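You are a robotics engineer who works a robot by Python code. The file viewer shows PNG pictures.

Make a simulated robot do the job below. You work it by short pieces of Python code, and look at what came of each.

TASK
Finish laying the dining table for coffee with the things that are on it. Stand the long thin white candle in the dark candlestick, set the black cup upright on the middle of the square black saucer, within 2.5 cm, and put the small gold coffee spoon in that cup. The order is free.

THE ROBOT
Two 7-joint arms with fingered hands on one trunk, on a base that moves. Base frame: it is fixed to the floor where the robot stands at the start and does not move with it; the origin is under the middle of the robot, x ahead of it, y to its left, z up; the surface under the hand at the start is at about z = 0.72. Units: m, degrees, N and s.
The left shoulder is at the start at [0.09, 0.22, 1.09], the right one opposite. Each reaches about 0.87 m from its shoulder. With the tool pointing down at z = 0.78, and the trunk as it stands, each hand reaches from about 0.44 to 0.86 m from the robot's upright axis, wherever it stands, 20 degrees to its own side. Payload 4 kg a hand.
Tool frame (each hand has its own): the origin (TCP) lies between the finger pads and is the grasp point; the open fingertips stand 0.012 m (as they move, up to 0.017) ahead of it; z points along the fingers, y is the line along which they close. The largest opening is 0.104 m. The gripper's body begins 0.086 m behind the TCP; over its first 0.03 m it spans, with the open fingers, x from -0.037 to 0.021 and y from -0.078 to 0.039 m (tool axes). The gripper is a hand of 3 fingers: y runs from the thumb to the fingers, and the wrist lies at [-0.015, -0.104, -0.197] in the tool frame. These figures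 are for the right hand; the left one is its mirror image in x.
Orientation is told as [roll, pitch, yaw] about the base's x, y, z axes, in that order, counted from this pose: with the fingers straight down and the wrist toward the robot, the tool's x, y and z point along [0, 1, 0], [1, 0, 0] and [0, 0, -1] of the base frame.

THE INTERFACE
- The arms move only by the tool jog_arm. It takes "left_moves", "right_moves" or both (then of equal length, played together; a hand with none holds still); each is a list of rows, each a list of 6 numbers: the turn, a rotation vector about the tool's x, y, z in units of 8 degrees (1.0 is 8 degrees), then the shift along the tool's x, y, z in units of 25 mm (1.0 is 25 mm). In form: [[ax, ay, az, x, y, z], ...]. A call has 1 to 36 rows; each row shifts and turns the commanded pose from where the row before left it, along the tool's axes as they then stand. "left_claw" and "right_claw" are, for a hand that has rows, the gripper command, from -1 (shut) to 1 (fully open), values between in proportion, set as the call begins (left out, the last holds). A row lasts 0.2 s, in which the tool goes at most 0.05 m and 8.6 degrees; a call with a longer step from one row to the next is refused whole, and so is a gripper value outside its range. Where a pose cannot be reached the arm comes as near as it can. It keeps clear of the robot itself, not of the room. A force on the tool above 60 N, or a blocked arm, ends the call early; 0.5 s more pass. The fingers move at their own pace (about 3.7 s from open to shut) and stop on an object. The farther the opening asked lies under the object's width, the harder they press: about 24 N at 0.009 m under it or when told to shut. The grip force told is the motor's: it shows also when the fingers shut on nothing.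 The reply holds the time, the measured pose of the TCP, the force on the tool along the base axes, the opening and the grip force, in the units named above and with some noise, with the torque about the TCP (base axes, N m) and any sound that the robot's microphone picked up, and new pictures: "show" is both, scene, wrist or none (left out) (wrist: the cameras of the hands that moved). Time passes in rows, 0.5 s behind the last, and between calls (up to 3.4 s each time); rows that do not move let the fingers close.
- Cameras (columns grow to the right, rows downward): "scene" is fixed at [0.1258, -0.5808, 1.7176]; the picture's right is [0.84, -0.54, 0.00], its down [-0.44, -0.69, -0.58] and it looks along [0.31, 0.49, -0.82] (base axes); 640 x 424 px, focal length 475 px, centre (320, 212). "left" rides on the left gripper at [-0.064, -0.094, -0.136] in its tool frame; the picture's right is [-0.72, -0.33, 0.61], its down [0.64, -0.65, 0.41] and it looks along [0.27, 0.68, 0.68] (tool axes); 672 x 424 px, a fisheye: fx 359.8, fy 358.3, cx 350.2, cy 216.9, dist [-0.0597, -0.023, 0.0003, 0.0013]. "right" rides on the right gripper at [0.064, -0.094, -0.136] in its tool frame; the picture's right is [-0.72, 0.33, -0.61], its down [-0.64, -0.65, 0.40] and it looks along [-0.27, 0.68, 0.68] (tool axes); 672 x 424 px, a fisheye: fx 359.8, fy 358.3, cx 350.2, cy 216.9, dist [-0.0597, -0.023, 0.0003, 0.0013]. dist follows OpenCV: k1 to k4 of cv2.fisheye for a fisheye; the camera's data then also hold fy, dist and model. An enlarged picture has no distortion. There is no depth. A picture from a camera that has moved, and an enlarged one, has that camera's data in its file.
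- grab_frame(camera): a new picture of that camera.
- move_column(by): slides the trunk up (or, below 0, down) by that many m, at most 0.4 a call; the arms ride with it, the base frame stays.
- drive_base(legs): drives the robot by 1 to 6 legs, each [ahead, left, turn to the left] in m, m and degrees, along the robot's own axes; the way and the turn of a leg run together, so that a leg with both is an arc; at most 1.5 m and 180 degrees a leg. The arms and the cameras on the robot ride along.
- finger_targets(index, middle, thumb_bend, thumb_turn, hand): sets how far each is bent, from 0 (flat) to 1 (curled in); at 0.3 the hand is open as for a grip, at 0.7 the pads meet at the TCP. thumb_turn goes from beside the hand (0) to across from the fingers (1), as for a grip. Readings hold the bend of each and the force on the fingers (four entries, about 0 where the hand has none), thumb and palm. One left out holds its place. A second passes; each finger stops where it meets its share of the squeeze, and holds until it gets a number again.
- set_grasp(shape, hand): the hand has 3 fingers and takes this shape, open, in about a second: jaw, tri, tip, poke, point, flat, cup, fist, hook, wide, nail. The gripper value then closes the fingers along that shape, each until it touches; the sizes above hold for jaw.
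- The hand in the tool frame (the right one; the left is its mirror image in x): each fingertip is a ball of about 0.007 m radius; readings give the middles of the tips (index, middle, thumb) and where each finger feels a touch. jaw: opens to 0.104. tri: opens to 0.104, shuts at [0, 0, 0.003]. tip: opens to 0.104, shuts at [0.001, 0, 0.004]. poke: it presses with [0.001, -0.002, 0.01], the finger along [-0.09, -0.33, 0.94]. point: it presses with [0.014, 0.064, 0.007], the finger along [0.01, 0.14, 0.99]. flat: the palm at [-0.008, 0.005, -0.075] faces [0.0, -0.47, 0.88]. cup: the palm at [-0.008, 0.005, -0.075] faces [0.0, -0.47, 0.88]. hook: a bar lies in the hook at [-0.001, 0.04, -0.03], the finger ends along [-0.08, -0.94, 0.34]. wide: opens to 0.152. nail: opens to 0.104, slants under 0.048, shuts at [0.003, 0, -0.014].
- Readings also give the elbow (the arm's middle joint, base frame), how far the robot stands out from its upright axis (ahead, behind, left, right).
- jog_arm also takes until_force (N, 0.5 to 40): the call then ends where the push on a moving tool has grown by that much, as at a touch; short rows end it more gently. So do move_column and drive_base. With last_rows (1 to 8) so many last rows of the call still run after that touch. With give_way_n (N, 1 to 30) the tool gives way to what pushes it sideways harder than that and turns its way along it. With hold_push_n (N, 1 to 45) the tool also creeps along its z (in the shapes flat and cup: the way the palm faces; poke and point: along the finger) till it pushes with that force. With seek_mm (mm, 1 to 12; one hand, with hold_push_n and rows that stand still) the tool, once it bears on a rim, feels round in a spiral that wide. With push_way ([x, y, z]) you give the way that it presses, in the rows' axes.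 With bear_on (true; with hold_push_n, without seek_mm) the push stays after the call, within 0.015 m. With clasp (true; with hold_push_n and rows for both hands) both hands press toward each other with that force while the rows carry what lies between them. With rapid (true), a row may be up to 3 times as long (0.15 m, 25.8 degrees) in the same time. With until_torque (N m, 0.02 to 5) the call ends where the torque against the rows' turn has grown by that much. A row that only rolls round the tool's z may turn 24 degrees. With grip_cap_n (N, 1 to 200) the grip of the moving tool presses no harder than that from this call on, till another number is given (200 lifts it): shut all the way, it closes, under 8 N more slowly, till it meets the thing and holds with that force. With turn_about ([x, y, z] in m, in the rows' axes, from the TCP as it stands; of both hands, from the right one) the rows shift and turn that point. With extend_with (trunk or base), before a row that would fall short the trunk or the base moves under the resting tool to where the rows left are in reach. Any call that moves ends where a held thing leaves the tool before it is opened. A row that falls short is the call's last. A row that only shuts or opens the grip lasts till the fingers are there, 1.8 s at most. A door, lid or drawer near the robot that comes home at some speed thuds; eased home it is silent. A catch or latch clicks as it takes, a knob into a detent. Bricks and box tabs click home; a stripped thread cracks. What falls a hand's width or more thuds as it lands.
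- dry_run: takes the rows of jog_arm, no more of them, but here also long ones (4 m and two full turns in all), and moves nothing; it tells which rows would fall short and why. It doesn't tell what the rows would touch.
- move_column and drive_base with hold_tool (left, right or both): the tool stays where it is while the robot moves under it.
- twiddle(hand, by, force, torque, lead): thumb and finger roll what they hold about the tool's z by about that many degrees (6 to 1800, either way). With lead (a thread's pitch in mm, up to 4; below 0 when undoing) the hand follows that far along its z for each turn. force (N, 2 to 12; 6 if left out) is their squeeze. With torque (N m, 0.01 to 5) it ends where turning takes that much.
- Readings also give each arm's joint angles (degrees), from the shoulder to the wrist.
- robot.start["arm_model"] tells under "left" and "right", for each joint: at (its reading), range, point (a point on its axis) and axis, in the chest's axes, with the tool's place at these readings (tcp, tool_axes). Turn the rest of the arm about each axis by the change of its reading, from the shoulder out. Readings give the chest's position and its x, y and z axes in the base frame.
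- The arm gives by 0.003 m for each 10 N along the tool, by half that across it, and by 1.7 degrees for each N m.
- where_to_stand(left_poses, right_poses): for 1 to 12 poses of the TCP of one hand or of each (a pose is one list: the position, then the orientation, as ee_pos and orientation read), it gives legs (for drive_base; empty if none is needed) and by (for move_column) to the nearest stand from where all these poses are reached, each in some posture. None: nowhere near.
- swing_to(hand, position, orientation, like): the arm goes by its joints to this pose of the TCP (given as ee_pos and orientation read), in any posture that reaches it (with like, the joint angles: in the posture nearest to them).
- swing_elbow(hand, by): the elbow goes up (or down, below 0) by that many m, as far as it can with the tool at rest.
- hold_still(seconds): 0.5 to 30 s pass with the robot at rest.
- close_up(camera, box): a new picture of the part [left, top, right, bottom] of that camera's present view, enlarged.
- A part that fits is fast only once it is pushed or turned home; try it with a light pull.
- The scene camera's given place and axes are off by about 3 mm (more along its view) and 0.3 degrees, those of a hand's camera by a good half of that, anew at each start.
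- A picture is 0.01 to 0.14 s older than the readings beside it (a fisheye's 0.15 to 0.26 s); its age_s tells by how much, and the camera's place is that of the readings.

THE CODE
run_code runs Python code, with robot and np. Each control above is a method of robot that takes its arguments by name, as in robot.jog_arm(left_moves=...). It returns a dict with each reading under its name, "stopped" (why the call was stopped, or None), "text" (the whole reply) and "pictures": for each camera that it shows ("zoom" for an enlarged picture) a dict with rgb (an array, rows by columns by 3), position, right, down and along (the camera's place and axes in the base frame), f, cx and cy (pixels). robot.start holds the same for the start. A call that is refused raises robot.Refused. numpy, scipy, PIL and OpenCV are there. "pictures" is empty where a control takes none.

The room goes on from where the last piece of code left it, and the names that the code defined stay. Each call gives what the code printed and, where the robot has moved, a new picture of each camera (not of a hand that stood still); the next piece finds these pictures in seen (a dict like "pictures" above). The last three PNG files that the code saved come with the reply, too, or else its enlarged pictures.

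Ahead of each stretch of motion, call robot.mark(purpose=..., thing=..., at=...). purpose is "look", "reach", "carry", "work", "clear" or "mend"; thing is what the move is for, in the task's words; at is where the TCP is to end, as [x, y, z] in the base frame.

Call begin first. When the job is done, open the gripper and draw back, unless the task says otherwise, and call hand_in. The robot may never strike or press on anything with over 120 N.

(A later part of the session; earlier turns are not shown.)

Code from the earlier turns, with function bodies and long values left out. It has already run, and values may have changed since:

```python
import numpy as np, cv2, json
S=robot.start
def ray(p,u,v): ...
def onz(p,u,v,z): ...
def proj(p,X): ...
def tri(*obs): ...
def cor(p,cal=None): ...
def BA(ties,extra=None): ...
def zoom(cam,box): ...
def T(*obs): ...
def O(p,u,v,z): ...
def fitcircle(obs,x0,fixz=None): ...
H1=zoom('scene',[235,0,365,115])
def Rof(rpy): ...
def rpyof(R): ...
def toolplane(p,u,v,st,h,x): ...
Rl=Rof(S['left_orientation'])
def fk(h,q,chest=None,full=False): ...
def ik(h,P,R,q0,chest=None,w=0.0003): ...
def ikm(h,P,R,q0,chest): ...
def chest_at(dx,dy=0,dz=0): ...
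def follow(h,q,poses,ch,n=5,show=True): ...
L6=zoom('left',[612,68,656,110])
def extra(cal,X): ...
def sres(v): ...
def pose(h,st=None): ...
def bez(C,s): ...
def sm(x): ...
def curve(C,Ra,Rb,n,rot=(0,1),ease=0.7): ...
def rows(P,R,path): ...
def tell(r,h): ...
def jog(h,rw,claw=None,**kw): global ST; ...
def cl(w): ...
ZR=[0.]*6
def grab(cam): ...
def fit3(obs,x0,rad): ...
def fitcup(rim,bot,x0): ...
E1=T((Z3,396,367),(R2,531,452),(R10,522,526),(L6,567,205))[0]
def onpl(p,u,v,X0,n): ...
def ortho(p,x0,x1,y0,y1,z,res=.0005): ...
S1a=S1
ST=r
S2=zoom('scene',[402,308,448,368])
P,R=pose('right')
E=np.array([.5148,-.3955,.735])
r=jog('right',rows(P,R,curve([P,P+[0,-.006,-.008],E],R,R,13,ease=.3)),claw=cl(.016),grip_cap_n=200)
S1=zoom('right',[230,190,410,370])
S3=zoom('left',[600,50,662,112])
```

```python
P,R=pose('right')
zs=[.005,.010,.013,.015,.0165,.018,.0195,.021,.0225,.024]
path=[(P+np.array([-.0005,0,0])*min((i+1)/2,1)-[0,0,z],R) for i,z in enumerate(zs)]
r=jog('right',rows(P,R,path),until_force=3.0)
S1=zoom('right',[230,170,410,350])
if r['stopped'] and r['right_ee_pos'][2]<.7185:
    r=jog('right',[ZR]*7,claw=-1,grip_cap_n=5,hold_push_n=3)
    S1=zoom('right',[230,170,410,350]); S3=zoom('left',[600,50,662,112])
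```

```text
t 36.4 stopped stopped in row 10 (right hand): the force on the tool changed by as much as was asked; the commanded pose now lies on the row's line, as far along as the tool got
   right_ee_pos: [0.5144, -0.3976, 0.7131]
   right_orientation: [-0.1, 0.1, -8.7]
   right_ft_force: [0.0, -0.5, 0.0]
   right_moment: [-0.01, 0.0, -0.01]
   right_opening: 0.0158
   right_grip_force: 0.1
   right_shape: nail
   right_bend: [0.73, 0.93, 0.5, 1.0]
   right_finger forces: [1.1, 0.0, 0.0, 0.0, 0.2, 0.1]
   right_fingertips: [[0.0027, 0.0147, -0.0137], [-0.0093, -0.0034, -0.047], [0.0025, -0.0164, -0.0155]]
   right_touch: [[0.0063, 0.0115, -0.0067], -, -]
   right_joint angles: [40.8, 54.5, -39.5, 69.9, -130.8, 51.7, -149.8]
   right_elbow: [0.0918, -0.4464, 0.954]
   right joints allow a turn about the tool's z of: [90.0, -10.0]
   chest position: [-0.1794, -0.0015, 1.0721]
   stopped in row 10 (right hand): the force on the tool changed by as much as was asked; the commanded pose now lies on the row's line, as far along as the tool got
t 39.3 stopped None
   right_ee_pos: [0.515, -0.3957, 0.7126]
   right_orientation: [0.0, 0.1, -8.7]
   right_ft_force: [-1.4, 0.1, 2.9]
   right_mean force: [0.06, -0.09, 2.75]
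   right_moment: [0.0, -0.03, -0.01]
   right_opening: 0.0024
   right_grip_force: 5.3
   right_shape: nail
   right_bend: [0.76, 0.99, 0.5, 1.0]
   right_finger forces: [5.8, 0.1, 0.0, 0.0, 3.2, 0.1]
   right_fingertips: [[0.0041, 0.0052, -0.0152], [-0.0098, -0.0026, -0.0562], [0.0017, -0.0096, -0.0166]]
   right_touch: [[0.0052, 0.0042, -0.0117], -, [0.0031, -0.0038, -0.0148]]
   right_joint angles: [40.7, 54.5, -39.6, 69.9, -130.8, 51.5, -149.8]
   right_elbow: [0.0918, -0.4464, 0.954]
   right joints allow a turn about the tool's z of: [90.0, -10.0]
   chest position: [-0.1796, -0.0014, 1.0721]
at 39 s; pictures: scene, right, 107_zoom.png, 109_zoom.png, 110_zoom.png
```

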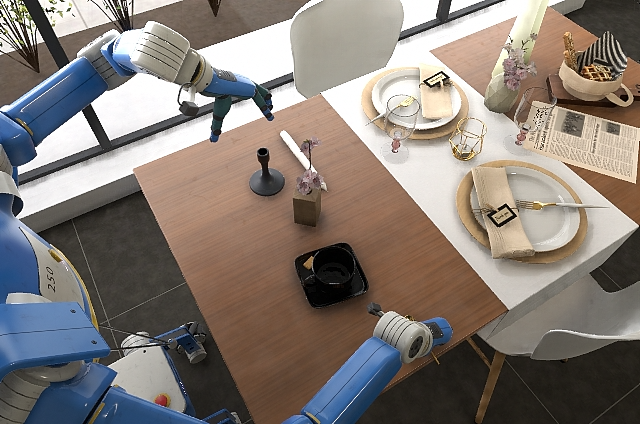

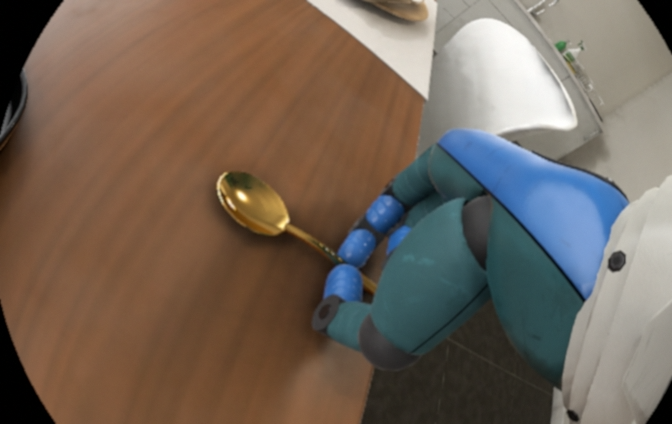

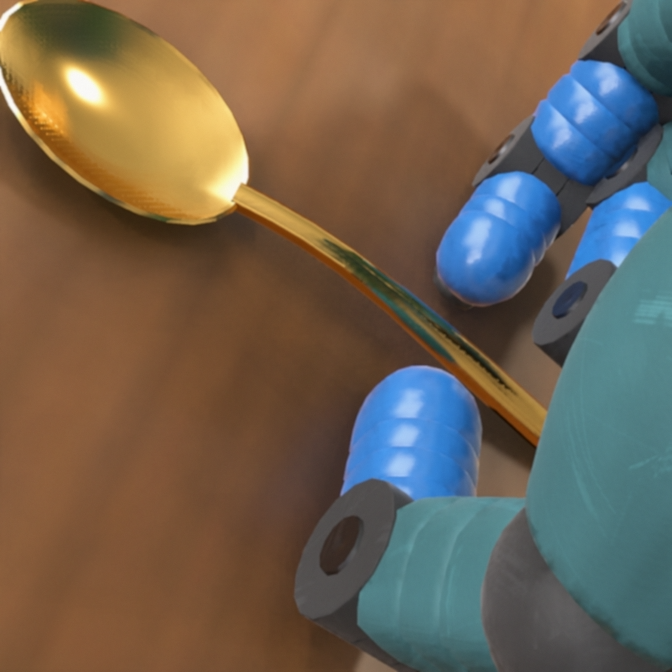

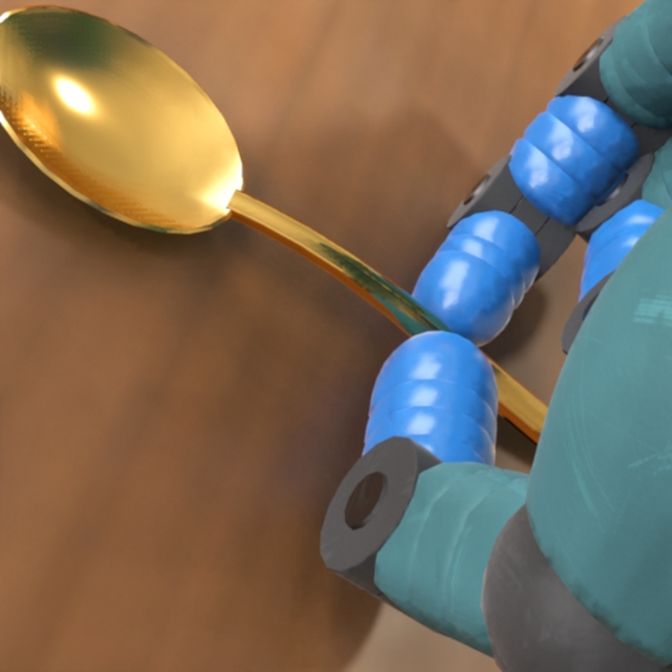

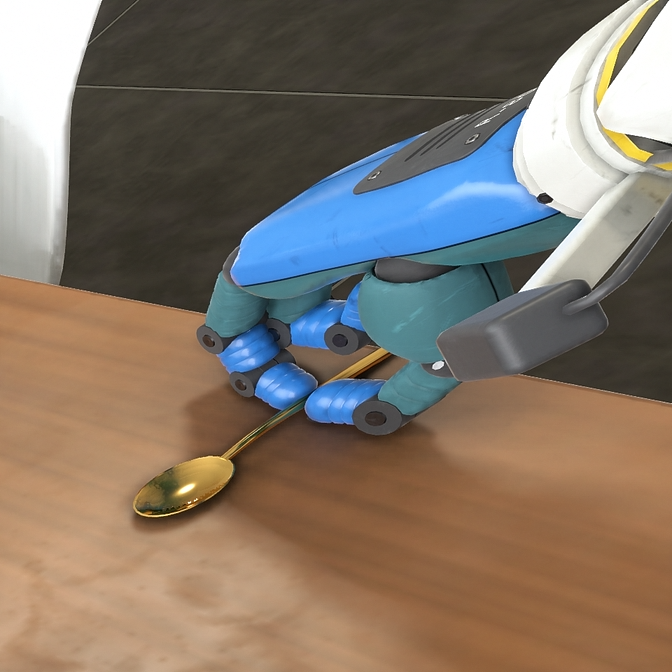

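```python
P,R=pose('right'); PS,RSg=P.copy(),R.copy(); S1a=S1
robot.mark(purpose='carry',thing='small gold coffee spoon',at=[.438,-.195,.785])
path=[(P+d,R) for d in ([0,0,.006],[0,0,.014],[0,0.001,.022],[0,.003,.030])]
r=jog('right',rows(P,R,path))
S1=zoom('right',[230,170,410,350]); S3=zoom('left',[600,50,662,112])
```

```text
t 40.6 stopped None
   right_ee_pos: [0.5148, -0.3931, 0.7406]
   right_orientation: [-0.1, 0.2, -8.7]
   right_ft_force: [-0.6, -0.4, -0.3]
   right_moment: [0.02, 0.01, -0.01]
   right_opening: 0.0018
   right_grip_force: 5.4
   right_shape: nail
   right_bend: [0.76, 0.99, 0.5, 1.0]
   right_finger forces: [2.5, 0.0, 0.0, 0.0, 2.5, 0.1]
   right_fingertips: [[0.0038, 0.0061, -0.0146], [-0.0098, -0.0026, -0.0562], [0.0027, -0.0096, -0.0164]]
   right_touch: [[0.0028, 0.0003, -0.0137], -, [0.0033, -0.004, -0.014]]
   right_joint angles: [42.0, 56.6, -39.2, 73.2, -129.7, 54.8, -148.7]
   right_elbow: [0.0922, -0.459, 0.9636]
   right joints allow a turn about the tool's z of: [90.0, -10.0]
   chest position: [-0.1791, -0.0016, 1.0721]
at 41 s; pictures: scene, right, 113_zoom.png, 114_zoom.png
```

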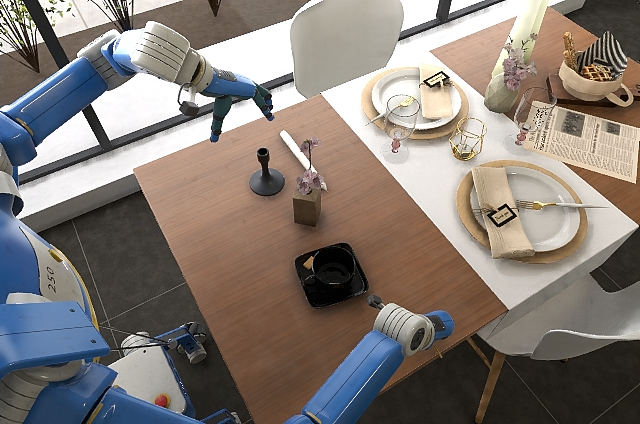

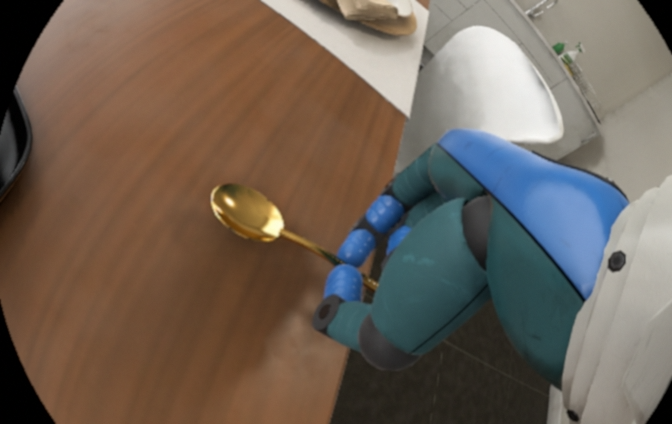

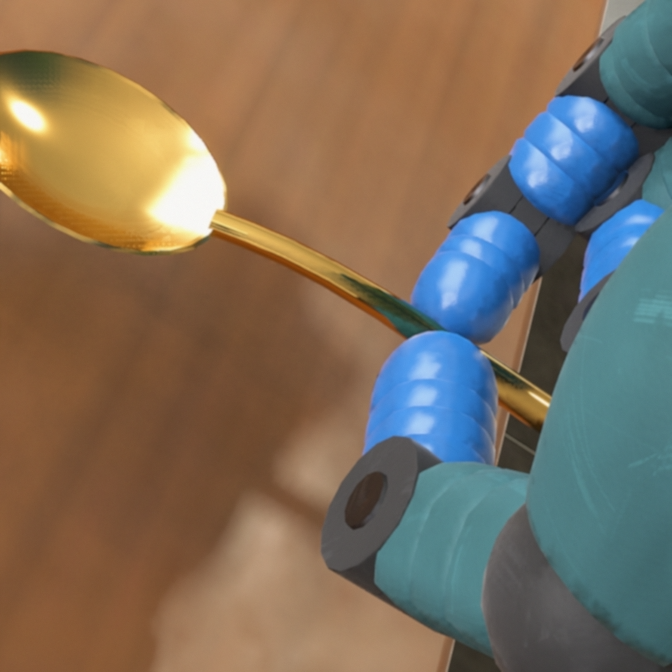

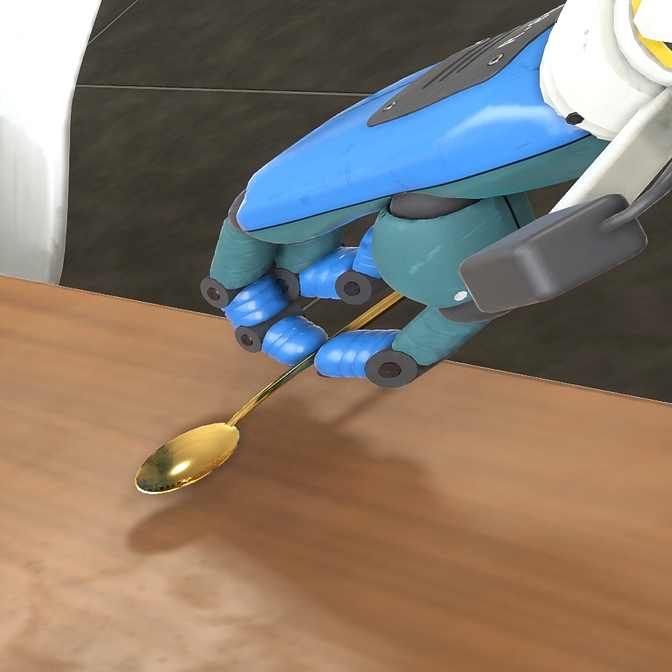

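```python
def onsphere(p,u,v,C,rad):
    o,d=ray(cor(p),u,v); b=(C-o)@d; h=rad**2-(np.linalg.norm(C-o)**2-b*b); h=np.sqrt(max(h,0)); return o+d*(b-h),o+d*(b+h)
pin=np.array([.003,-.002,-.014])
n0=RSg.T@(O(S1a,236,201,.7265)-PS); t0=RSg.T@(O(S1a,8,14,.7265)-PS); print(n0,t0,np.linalg.norm(n0-pin),np.linalg.norm(t0-pin))
Ln,Lt=np.linalg.norm(n0-pin),np.linalg.norm(t0-pin)
P,R=pose('right'); S1=zoom('right',[200,160,400,360])
print([R.T@(x-P) for x in onsphere(seen['right']|{'cam':'right'},283,232,P+R@pin,Ln)],[R.T@(x-P) for x in onsphere(seen['right']|{'cam':'right'},213,190,P+R@pin,Lt)])
print('left',[R.T@(onpl(S3,u,v,P+R@pin,R[:,1])-P) for u,v in [(140,490),(231,423),(316,355)]])
```

```text
[ 0.0376 -0.006  -0.0139] [ 0.0727 -0.006  -0.0139] 0.03482307162415782 0.06979940288233429
[array([ 0.0373, -0.0017, -0.0073]), array([ 0.0373, -0.0017, -0.0073])] [array([ 0.0736, -0.0126, -0.0124]), array([ 0.0736, -0.0126, -0.0124])]
left [array([ 0.0629, -0.002 ,  0.0048]), array([ 0.0287, -0.002 , -0.0029]), array([ 0.0001, -0.002 , -0.0131])]
at 41 s; pictures: 116_zoom.png
```

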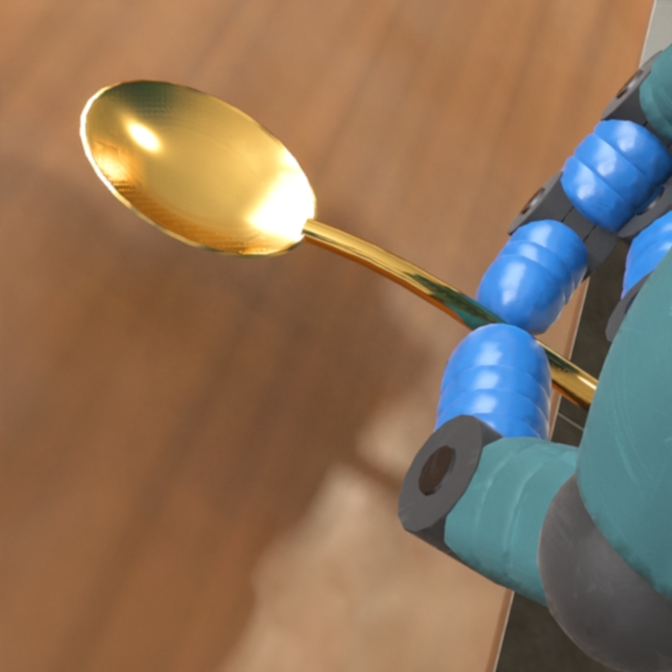

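```python
CUPN=np.array([.4305,-.1565]); yw=10
b=np.array([-np.sin(np.radians(yw)),np.cos(np.radians(yw))]); RQ=Rof([-45,0,yw])
Q=np.r_[CUPN-.029*b,.872]-RQ@pin
path=curve([P,P+[-.003,.015,.08],Q+[.02,-.08,.03],Q+[0,-.005,.02],Q],R,RQ,14,rot=(.05,.95),ease=.8)
rw=rows(P,R,path); print(robot.dry_run(right_moves=rw)['text'])
for p,Rr in path:
    t=p+Rr@(pin+.071*np.array([np.cos(.4),0,np.sin(.4)])); print(p,t,round(np.linalg.norm(t[:2]-CUPN),3))
print(Q+RQ@[.064,-.094,-.136],Q+RQ@[-.015,-.104,-.197])
```

```text
every row is in reach
right fingertips at the last pose, as now bent (base frame): [[0.442, -0.183, 0.872], [0.429, -0.164, 0.912], [0.426, -0.185, 0.874]]
[ 0.5143 -0.3912  0.7489] [ 0.5224 -0.3234  0.7346] 0.191
[ 0.5125 -0.3861  0.7636] [ 0.5196 -0.3188  0.7467] 0.185
[ 0.5084 -0.3762  0.7831] [ 0.5141 -0.3097  0.7627] 0.175
[ 0.5015 -0.3604  0.8051] [ 0.5056 -0.2952  0.7805] 0.158
[ 0.4921 -0.3388  0.8271] [ 0.4944 -0.2755  0.7979] 0.135
[ 0.4811 -0.313   0.8467] [ 0.4815 -0.2521  0.8126] 0.108
[ 0.4698 -0.2855  0.8618] [ 0.4684 -0.2275  0.823 ] 0.081
[ 0.4596 -0.259   0.8716] [ 0.4564 -0.2045  0.8282] 0.055
[ 0.4513 -0.2361  0.876 ] [ 0.4466 -0.1853  0.8285] 0.033
[ 0.4455 -0.2185  0.8761] [ 0.4394 -0.1714  0.825 ] 0.017
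[ 0.4419 -0.2067  0.8734] [ 0.4348 -0.1631  0.8194] 0.008
[ 0.4402 -0.2002  0.8696] [ 0.4322 -0.1596  0.8134] 0.004
[ 0.4397 -0.1973  0.8663] [ 0.4311 -0.1591  0.8086] 0.003
[ 0.4396 -0.1966  0.8642] [ 0.4309 -0.1588  0.8062] 0.002
[ 0.3225 -0.0736  0.9151] [ 0.3148 -0.0879  1.0141]
at 41 s; pictures: scene
```

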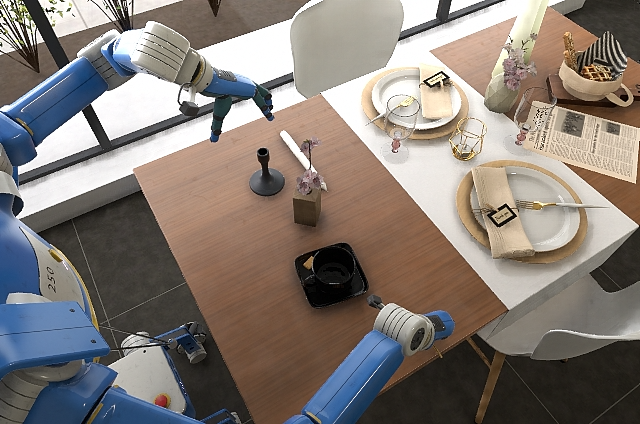

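```python
robot.mark(purpose='carry',thing='small gold coffee spoon',at=(Q-[0,0,.066]).tolist())
r=jog('right',rw)
S1=zoom('right',[170,170,420,400]); S2=zoom('scene',[285,215,380,315]); S3=zoom('left',[545,140,660,265])
```

```text
t 44.0 stopped None
   right_ee_pos: [0.4396, -0.197, 0.864]
   right_orientation: [-44.9, -0.2, 10.4]
   right_ft_force: [-0.2, 0.3, 0.2]
   right_moment: [0.0, -0.01, -0.02]
   right_opening: 0.0018
   right_grip_force: 5.0
   right_shape: nail
   right_bend: [0.76, 0.99, 0.5, 1.0]
   right_finger forces: [2.4, 0.0, 0.0, 0.0, 2.5, 0.0]
   right_fingertips: [[0.0038, 0.0061, -0.0146], [-0.0098, -0.0026, -0.0562], [0.0027, -0.0096, -0.0164]]
   right_touch: [[0.0029, 0.0011, -0.0138], -, [0.0032, -0.0039, -0.0144]]
   right_joint angles: [74.9, 49.8, -77.2, 107.2, -149.4, 97.4, -133.1]
   right_elbow: [0.1828, -0.3843, 1.0675]
   right joints allow a turn about the tool's z of: [140.0, -40.0]
   chest position: [-0.1795, -0.0001, 1.0713]
at 44 s; pictures: scene, right, 120_zoom.png, 121_zoom.png, 122_zoom.png
```

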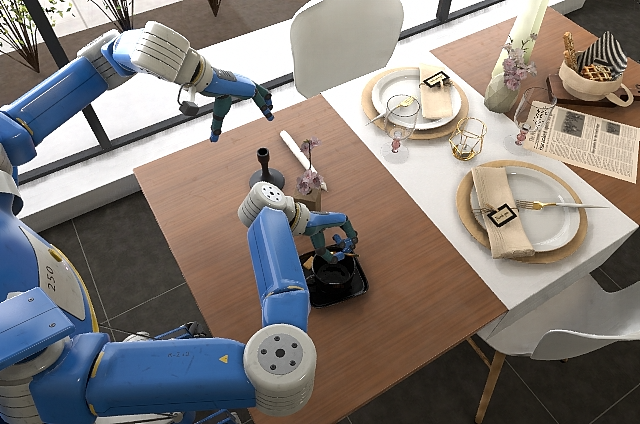

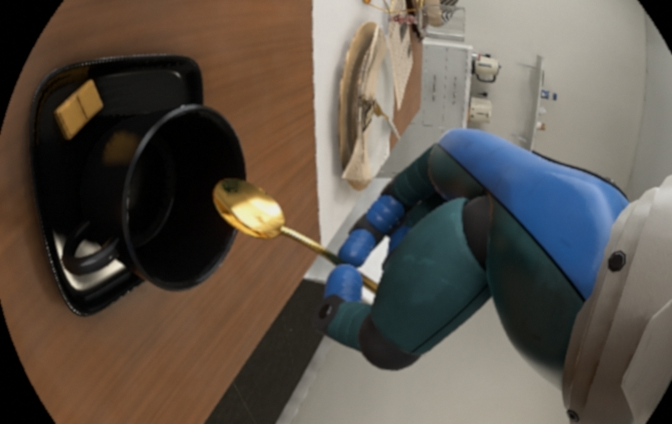

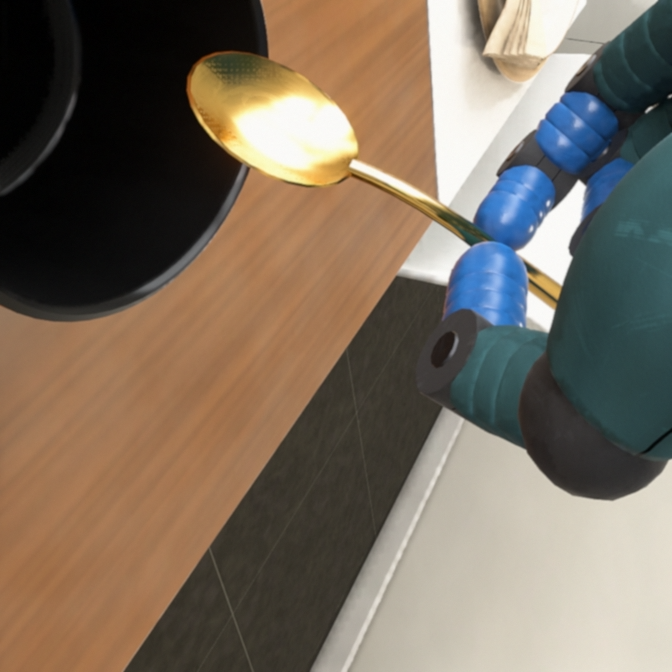

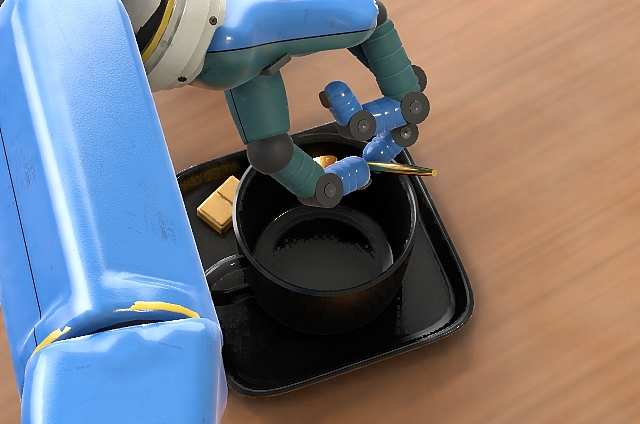

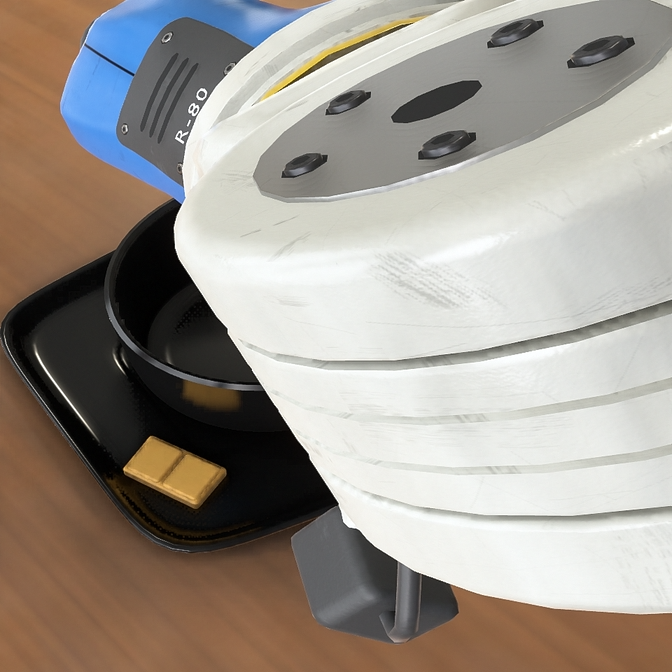

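```python
P,R=pose('right'); W=seen['right']|{'cam':'right'}
rimW=[(122,215),(130,165),(150,127),(190,104),(222,114),(240,145),(237,232),(215,270),(178,290),(145,281),(127,252)]
rimS=[(233,210),(243,255),(275,284),(325,296),(375,283),(405,252),(418,205)]
print(fitcircle([(W,rimW),(S2,rimS),(S1,[(268,50),(247,180),(200,255),(140,303),(70,321),(10,310)])],[.43,-.156,.795,.048]))
tip=onpl(S1,193,72,P+R@(pin+[0,-.002,0]),R[:,1]); neck=onpl(S1,352,167,P+R@(pin+[0,-.001,0]),R[:,1])
print('pin',P+R@pin,'neck',neck,'tip',tip,np.linalg.norm(tip-P-R@pin),R.T@(tip-P))
print('tip2',T((S1,193,72),(S2,318,160)),'end',onsphere(S2,436,173,P+R@pin,.049))
ipj=T((S1,465,358),(S2,326,189)); print('thumb IP',ipj,R.T@(ipj[0]-P))
print('thumb MP',T((S1,590,425),(S2,270,153)))
```

```text
(array([ 0.4293, -0.1566,  0.792 ,  0.0482]), array([ 0.1, -0.1,  0.7,  0.1, -0.3, -1.2, -0.7, -0.9, -0.5,  1.7,  1.4,
       -1.3, -0.7, -1. , -1.4, -0.9, -0.8,  2.3, -0. ,  1. ,  0.8,  0.7,
        0.4,  0.5]))
pin [ 0.4354 -0.1856  0.8718] neck [ 0.4309 -0.1657  0.8424] tip [ 0.4264 -0.1461  0.812 ] 0.07222002746966313 [ 0.0739 -0.004  -0.0001]
tip2 (array([ 0.4315, -0.1432,  0.815 ]), [0.006684181520037509, 0.006684181520037568]) end (array([ 0.4489, -0.2181,  0.9059]), array([ 0.4742, -0.1897,  0.842 ]))
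thumb IP (array([ 0.4093, -0.1854,  0.8763]), [0.0019376743051354559, 0.0019376743051356538]) [ 0.0033 -0.0277 -0.0207]
thumb MP (array([ 0.3889, -0.1679,  0.9037]), [0.0015830403643052205, 0.0015830403643050965])
at 44 s; pictures: none, as the robot has not moved
```

```python
CUPN=np.array([.4298,-.1566]); lat=np.array([b[1],-b[0]])
RQ=Rof([-52,0,yw]); Q=np.r_[CUPN-.022*b+.003*lat,.7995]-RQ@pin
rw=rows(P,R,curve([P,Q+[0,0,.03],Q],R,RQ,15,rot=(0,.7),ease=0.15))
d=robot.dry_run(right_moves=rw)['text']; print(d)
if d.startswith('every'):
    robot.mark(purpose='carry',thing='small gold coffee spoon',at=Q.tolist())
    r=jog('right',rw,until_force=2)
    S1=zoom('right',[170,170,420,400]); S2=zoom('scene',[295,225,375,305])
```

```text
every row is in reach
right fingertips at the last pose, as now bent (base frame): [[0.443, -0.176, 0.8], [0.43, -0.152, 0.836], [0.427, -0.177, 0.802]]
t 47.5 stopped None
   right_ee_pos: [0.439, -0.1899, 0.7938]
   right_orientation: [-51.7, 0.2, 9.9]
   right_ft_force: [0.7, 0.0, 0.4]
   right_moment: [-0.01, 0.02, -0.05]
   right_opening: 0.0014
   right_grip_force: 5.0
   right_shape: nail
   right_bend: [0.76, 0.99, 0.5, 1.0]
   right_finger forces: [3.0, 0.0, 0.0, 0.0, 2.8, 0.1]
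   right_fingertips: [[0.0041, 0.0049, -0.0142], [-0.0098, -0.0026, -0.0562], [0.0027, -0.0096, -0.0164]]
   right_touch: [[0.0033, -0.0005, -0.0134], -, [0.0028, -0.0035, -0.0135]]
   right_joint angles: [82.7, 41.2, -98.9, 99.8, -148.3, 93.7, -120.4]
   right_elbow: [0.2121, -0.3283, 1.0797]
   right joints allow a turn about the tool's z of: [110.0, -50.0]
   chest position: [-0.1793, 0.0001, 1.0711]
at 47 s; pictures: scene, right, 126_zoom.png, 127_zoom.png
```

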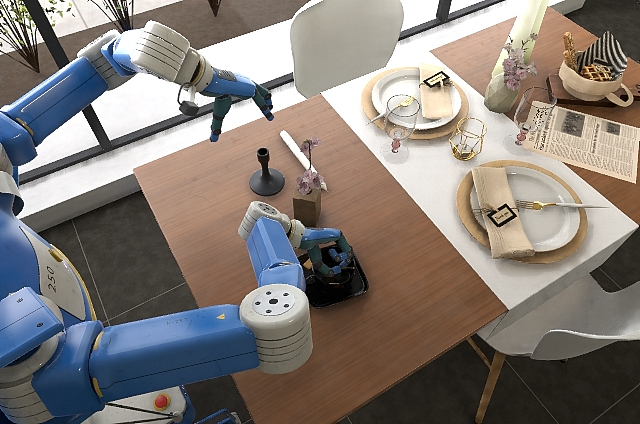

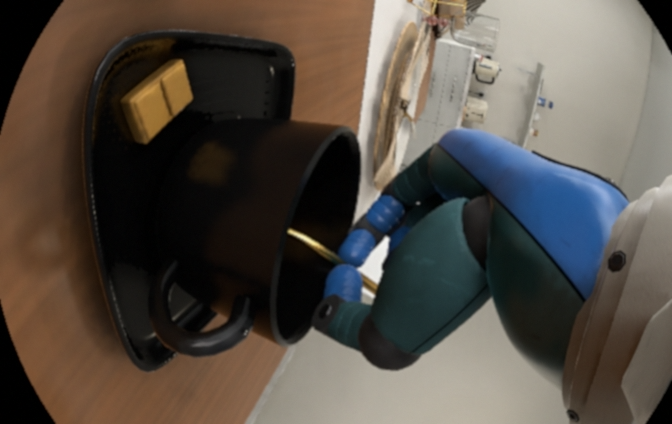

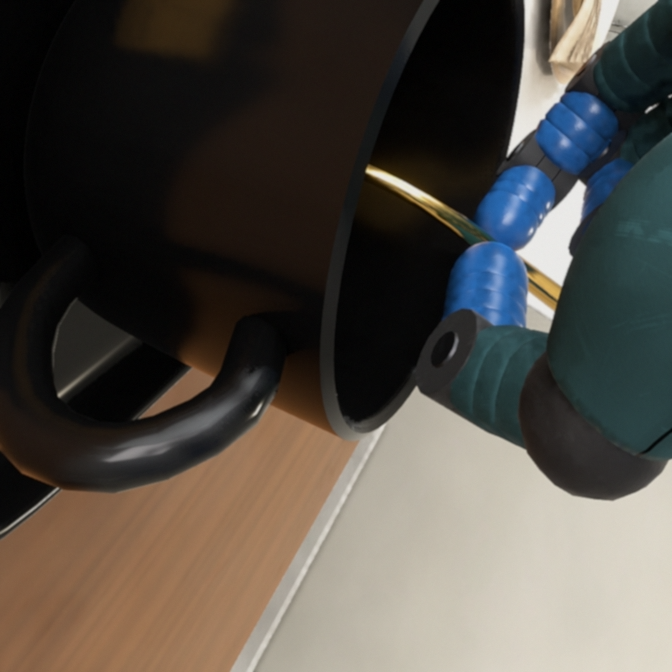

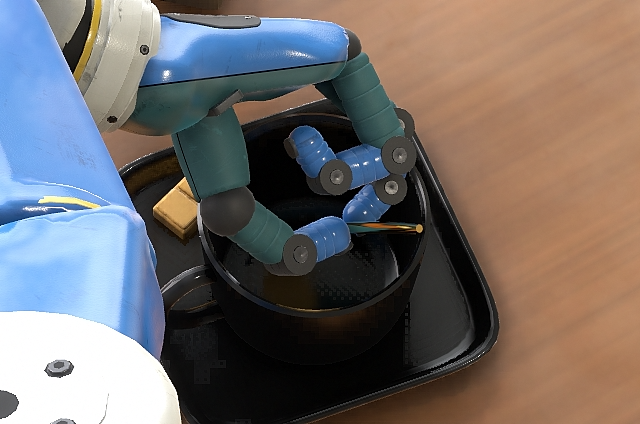

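```python
P,R=pose('right')
robot.mark(purpose='clear',thing='small gold coffee spoon',at=P.tolist())
r=jog('right',[ZR],claw=cl(.018),grip_cap_n=200)
S1=zoom('right',[230,130,430,360]); S2=zoom('scene',[295,225,375,305])
```

```text
t 48.6 stopped None
   right_ee_pos: [0.4389, -0.1898, 0.794]
   right_orientation: [-51.7, 0.2, 10.0]
   right_ft_force: [0.0, -0.3, -0.5]
   right_mean force: [-0.28, -0.15, -0.31]
   right_moment: [0.01, 0.01, 0.02]
   right_opening: 0.019
   right_grip_force: 0.0
   right_shape: nail
   right_bend: [0.73, 0.94, 0.5, 1.0]
   right_finger forces: [0.1, 0.0, 0.0, 0.1, 0.1, 0.0]
   right_fingertips: [[0.0037, 0.0156, -0.0139], [-0.0093, -0.0037, -0.049], [0.0022, -0.0177, -0.0156]]
   right_joint angles: [82.8, 41.2, -98.9, 99.8, -148.3, 93.7, -120.4]
   right_elbow: [0.2078, -0.3271, 1.0791]
   right joints allow a turn about the tool's z of: [110.0, -50.0]
   chest position: [-0.1793, 0.0002, 1.0711]
at 49 s; pictures: scene, right, 130_zoom.png, 131_zoom.png
```

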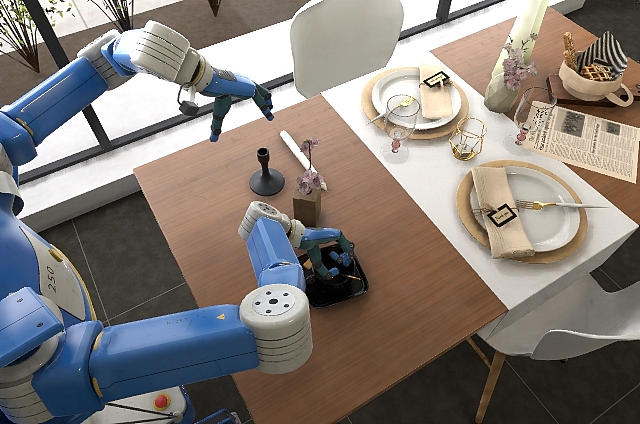

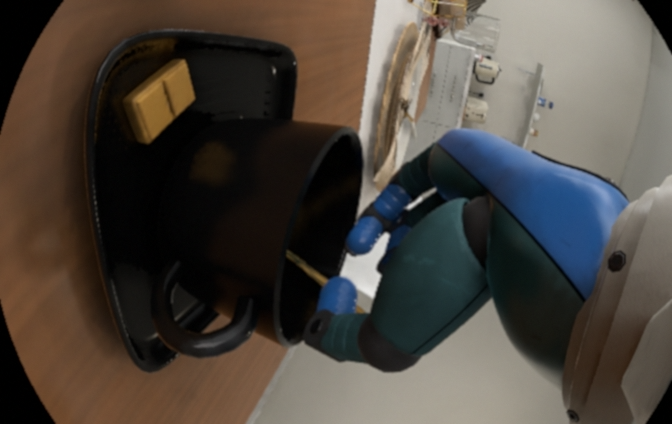

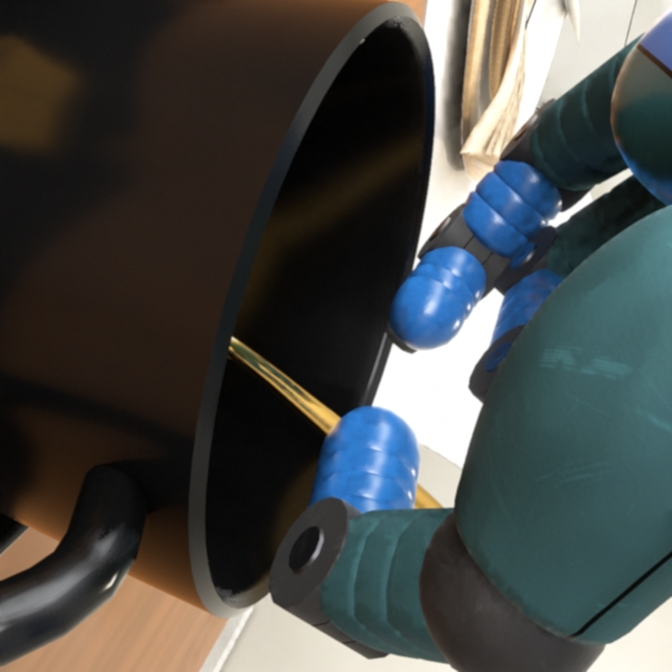

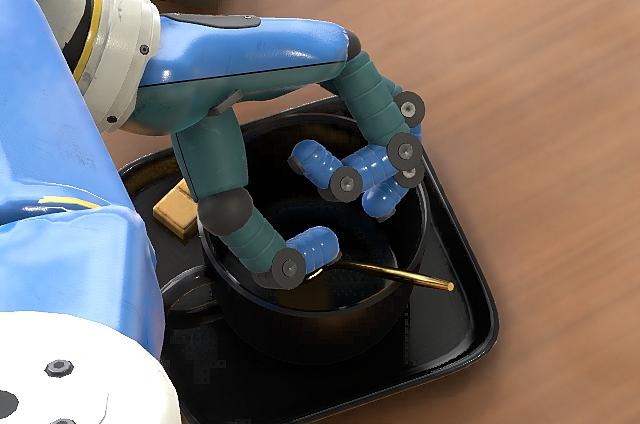

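```python
P,R=pose('right'); E=np.array([.37,-.27,.94]); RE=Rof([0,0,15])
rw=rows(P,R,curve([P,P+[-.003,.015,.08],E+[.03,.04,0],E],R,RE,11,rot=(.1,1),ease=.5))
d=robot.dry_run(right_moves=rw)['text']; print(d)
if d.startswith('every'):
    robot.mark(purpose='clear',thing='small gold coffee spoon',at=E.tolist())
    r=jog('right',rw,claw=1)
    S2=zoom('scene',[285,225,380,315]); Z12=zoom('scene',[245,120,345,205]); L7=zoom('left',[335,235,465,385])
```

```text
every row is in reach
right fingertips at the last pose, as now bent (base frame): [[0.385, -0.262, 0.954], [0.368, -0.279, 0.989], [0.353, -0.272, 0.956]]
t 52.0 stopped None
   right_ee_pos: [0.3701, -0.27, 0.9408]
   right_orientation: [-0.3, 0.1, 14.9]
   right_ft_force: [-0.1, -0.1, 0.4]
   right_moment: [0.02, -0.03, 0.02]
   right_opening: 0.0983
   right_grip_force: 0.0
   right_shape: nail
   right_bend: [0.3, 0.93, 0.34, 0.97]
   right_finger forces: [0.1, 0.0, 0.0, 0.0, 0.1, 0.0]
   right_fingertips: [[-0.0004, 0.0581, 0.0023], [-0.0091, -0.0046, -0.0484], [0.0002, -0.0593, 0.001]]
   right_joint angles: [80.6, 91.8, -75.5, 119.2, -99.4, 52.8, -142.2]
   right_elbow: [0.0211, -0.5103, 1.1666]
   right joints allow a turn about the tool's z of: [340.0, -10.0]
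   chest position: [-0.1794, -0.0004, 1.0707]
at 52 s; pictures: scene, right, 135_zoom.png, 136_zoom.png, 137_zoom.png
```

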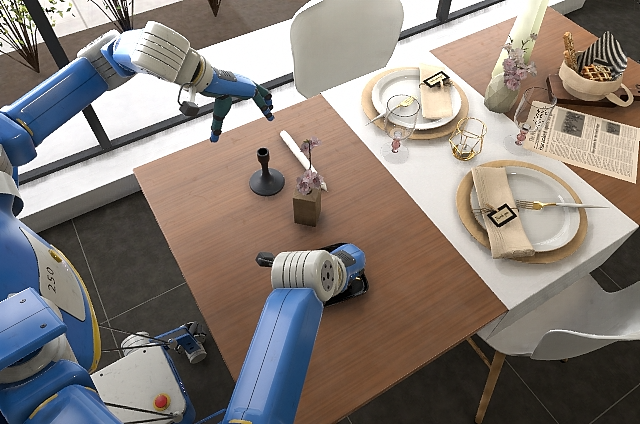

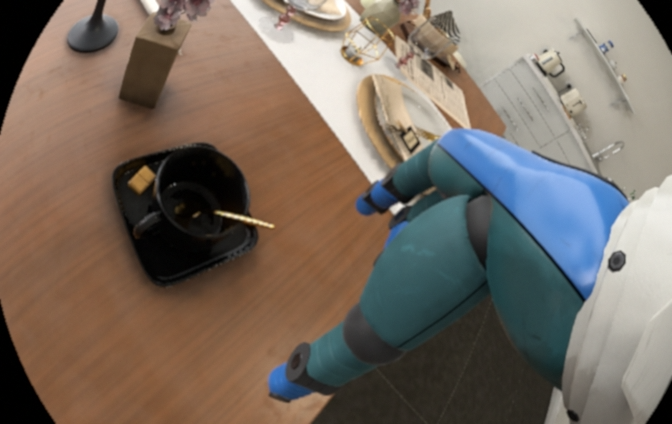

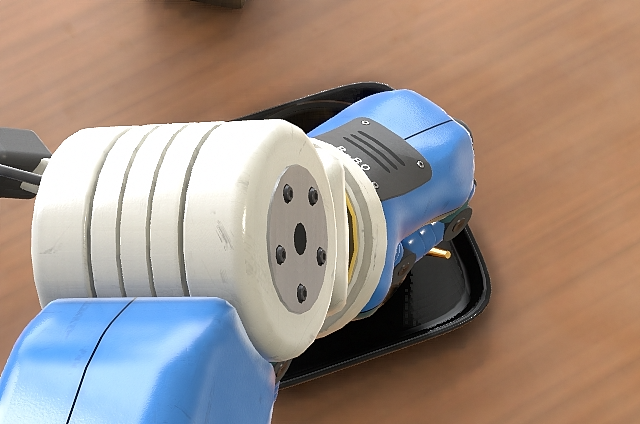

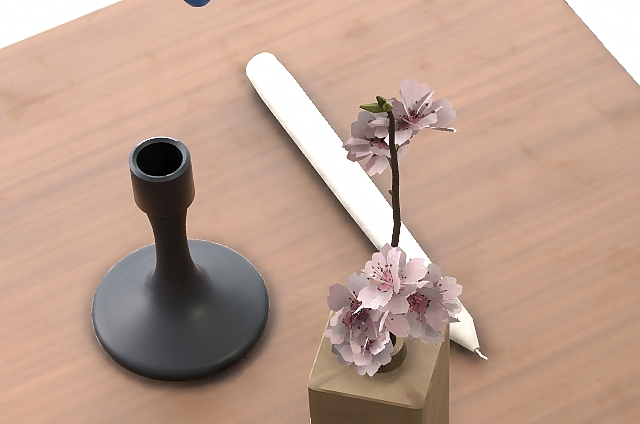

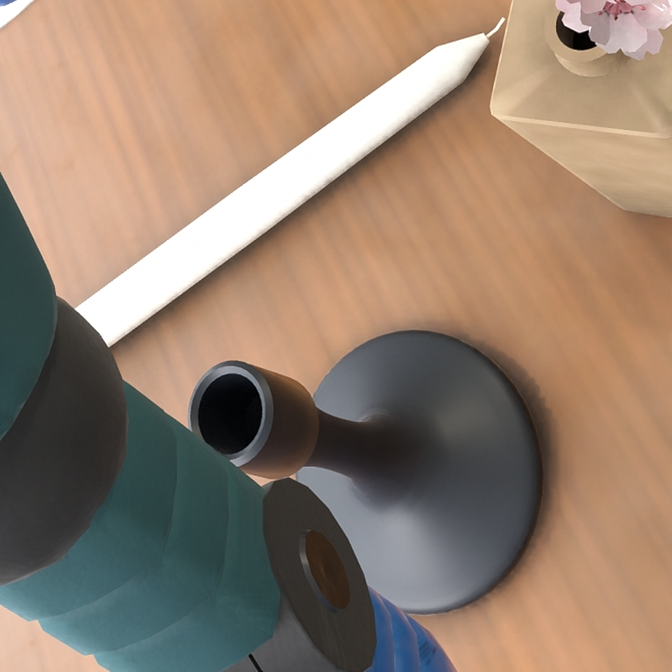

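```python
ax=np.array([0,.6047,.7965]); w0=np.array([.015,-.104,-.197])
for u,v in [(222,187),(240,205),(300,208),(335,175),(341,135),(320,88),(300,58)]:
    o,d=ray(cor(H1),u,v); o=Rl.T@(o-np.array(S['left_ee_pos'])); d=Rl.T@d
    nn=np.cross(d,ax); nn/=np.linalg.norm(nn); t=np.linalg.lstsq(np.c_[d,-ax],w0-o,rcond=None)[0]
    print((u,v),'radius',round(abs((o-w0)@nn),4),'along',round(t[1],4))
print([O(Z12,u,v,.735) for u,v in [(256,61),(300,126),(376,228),(478,349)]])
SOCK=np.array([.4406,.1786,.846])
CG=np.array([.563,.200,.733]); RC=Rof([0,0,-2]); PRE=CG+[0,0,.04]
rimpts=SOCK+.0155*np.c_[np.cos(np.linspace(0,6.28,36)),np.sin(np.linspace(0,6.28,36)),np.zeros(36)]
q=(rimpts-CG)@RC-w0; al=q@ax; rad=np.linalg.norm(q-np.outer(al,ax),axis=1); print('rim from wrist axis',rad.min(),al[rad.argmin()],'cam',np.linalg.norm((rimpts-CG)@RC-[-.064,-.103,-.143],axis=1).min())
P,R=pose('left')
pathL=curve([P,P+[.06,.11,-.01],PRE+[0,.015,.2],PRE+[0,0,.08],PRE],R,RC,14,ease=.6)
for p,_ in pathL: print(p)
for yw in (-2,15,30,45):
    RU=Rof([-90,0,yw]); U=SOCK+[0,0,.116+.02]
    pb=[(CG,RC),(CG+[0,0,.04],RC)]+curve([CG+[0,0,.04],CG+[0,.02,.2],U+[.05,.02,.04],U],RC,RU,20,rot=(.1,1))+[(U-[0,0,.025],RU),(U-[0,0,.05],RU)]
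    print(yw,robot.dry_run(left_moves=rows(P,R,pathL[1::2][:0]+pathL+pb[:-2]))['text'])
Rz=zoom('right',[105,135,285,295])
```

```text
(222, 187) radius 0.0335 along 0.0592
(240, 205) radius 0.0347 along 0.0752
(300, 208) radius 0.0171 along 0.1091
(335, 175) radius 0.0065 along 0.114
(341, 135) radius 0.0226 along 0.0994
(320, 88) radius 0.0316 along 0.069
(300, 58) radius 0.035 along 0.0476
[array([0.5642, 0.3155, 0.735 ]), array([0.5598, 0.2574, 0.735 ]), array([0.5564, 0.169 , 0.735 ]), array([0.5579, 0.0682, 0.735 ])]
rim from wrist axis 0.06326092303362392 0.06415105291290708 cam 0.040477031764142
[0.3686 0.0821 1.0656]
[0.3842 0.1026 1.0605]
[0.4057 0.125  1.0511]
[0.4319 0.1467 1.0361]
[0.4607 0.1657 1.0152]
[0.4891 0.1807 0.9886]
[0.5142 0.1913 0.9576]
[0.5343 0.1978 0.9239]
[0.5483 0.2008 0.8896]
[0.5568 0.2016 0.857 ]
[0.561  0.2012 0.8278]
[0.5626 0.2005 0.8037]
[0.563  0.2001 0.7853]
[0.563 0.2   0.773]
-2 every row is in reach
left fingertips at the last pose, as now bent (base frame): [[0.497, 0.175, 0.989], [0.498, 0.174, 0.972], [0.38, 0.18, 0.983]]
15 every row is in reach
left fingertips at the last pose, as now bent (base frame): [[0.496, 0.192, 0.989], [0.497, 0.191, 0.972], [0.382, 0.163, 0.983]]
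30 every row is in reach
left fingertips at the last pose, as now bent (base frame): [[0.491, 0.206, 0.989], [0.492, 0.206, 0.972], [0.389, 0.149, 0.983]]
45 every row is in reach
left fingertips at the last pose, as now bent (base frame): [[0.482, 0.219, 0.989], [0.483, 0.219, 0.972], [0.398, 0.137, 0.983]]
at 55 s; pictures: scene, 143_zoom.png
```

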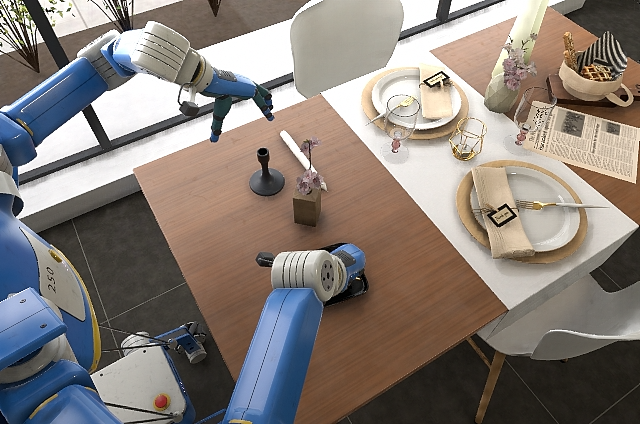

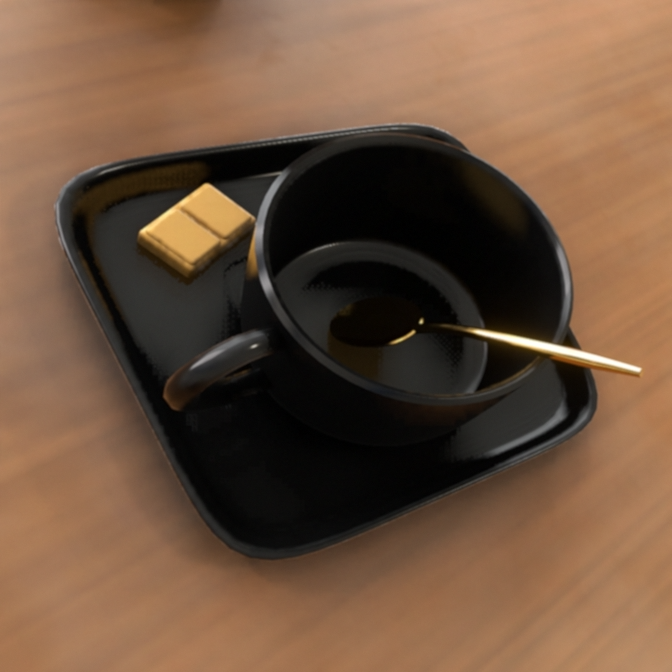

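```python
robot.mark(purpose='reach',thing='long thin white candle',at=CG.tolist())
r=jog('left',rows(P,R,pathL),claw=cl(.046))
K1=zoom('scene',[225,50,365,205]); K2=zoom('right',[90,0,170,50])
```

```text
t 58.6 stopped None
   left_ee_pos: [0.5609, 0.2009, 0.7747]
   left_orientation: [0.2, 0.1, -2.1]
   left_ft_force: [0.6, -0.2, 0.7]
   left_moment: [-0.04, 0.01, 0.0]
   left_opening: 0.0453
   left_grip_force: 0.0
   left_shape: jaw
   left_bend: [0.52, 0.53, 0.53, 1.0]
   left_finger forces: [0.0, 0.0, 0.1, 0.0, 0.0, 0.0]
   left_fingertips: [[-0.006, 0.03, 0.0045], [0.0107, 0.0293, 0.0035], [-0.0001, -0.031, 0.0034]]
   left_joint angles: [58.7, 42.0, -51.6, 69.4, 48.1, -59.4, 36.7]
   left_elbow: [0.1732, 0.3721, 0.9819]
   left joints allow a turn about the tool's z of: [60.0, -80.0]
   chest position: [-0.1792, 0.0, 1.0706]
at 59 s; pictures: scene, left, 146_zoom.png, 147_zoom.png
```

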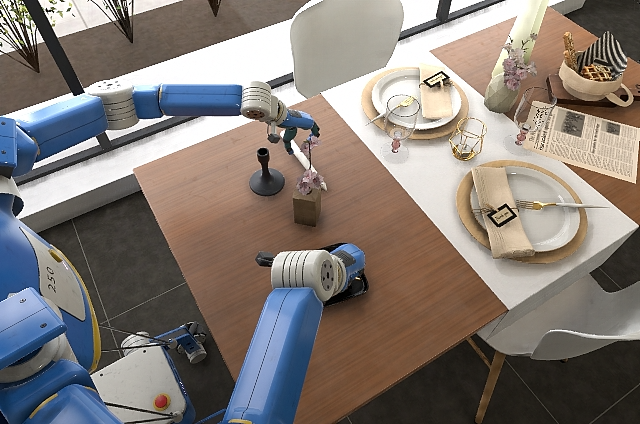

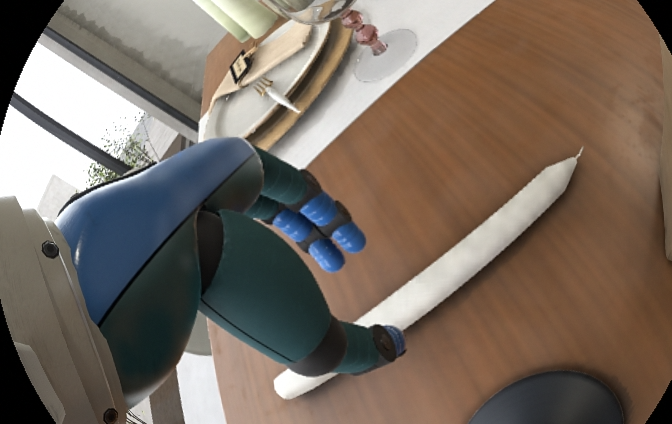

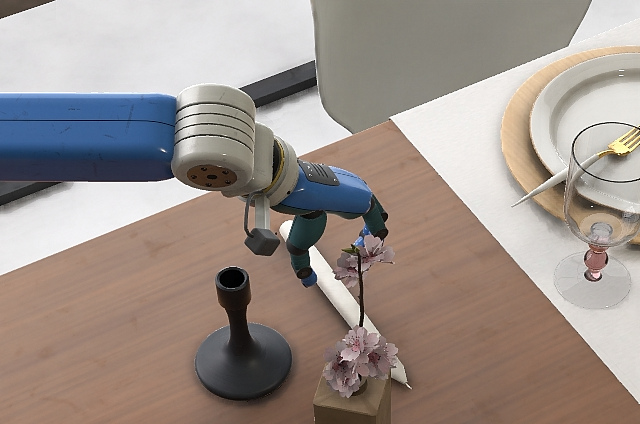

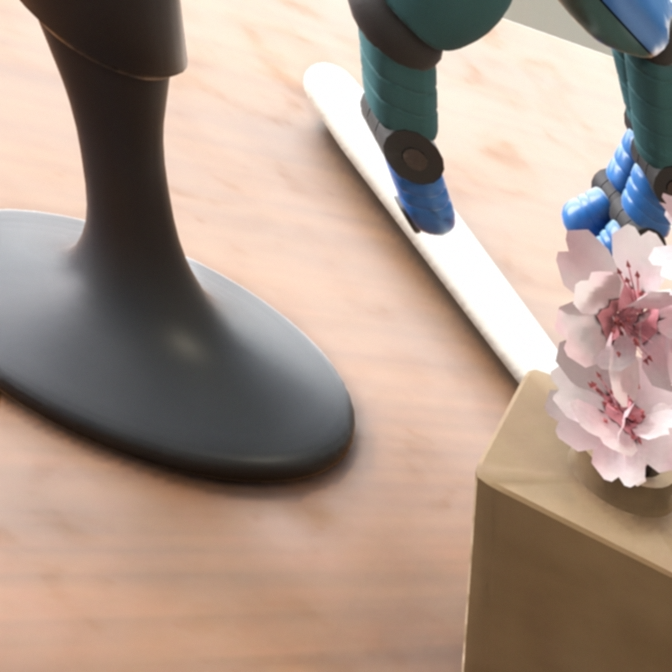

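```python
W=seen['left']|{'cam':'left'}
K3=zoom('left',[350,200,520,345]); K4=zoom('left',[262,355,335,412]); 
P,R=pose('left'); tips=P+np.array(ST['left_fingertips'])@R.T
print(proj(cor(W),tips),proj(W,tips),proj(cor(K3),tips))
for a,b_ in [((543,169),(565,190)),((476,230),(497,256)),((412,279),(432,309)),((288,369),(304,393))]:
    A,B=O(W,*a,.732),O(W,*b_,.732); print((A+B)/2,A-B)
print(O(W,577,157,.731),O(W,279,391,.732))
```

```text
[[357.0182 242.1076]
 [334.1915 261.097 ]
 [391.8957 343.637 ]] [[356.9723 240.8349]
 [334.2908 259.7762]
 [391.7313 341.5405]] [[ 22.1719 199.5607]
 [-54.8892 264.393 ]
 [146.9589 567.1315]]
[0.559 0.089 0.732] [ 0.0196 -0.0004  0.    ]
[0.5599 0.1425 0.732 ] [ 0.0212 -0.0002  0.    ]
[0.562 0.189 0.732] [0.0238 0.0008 0.    ]
[0.5653 0.2985 0.732 ] [0.0236 0.007  0.    ]
[0.5583 0.0682 0.731 ] [0.5659 0.3179 0.732 ]
at 61 s; pictures: 149_zoom.png, 150_zoom.png
```

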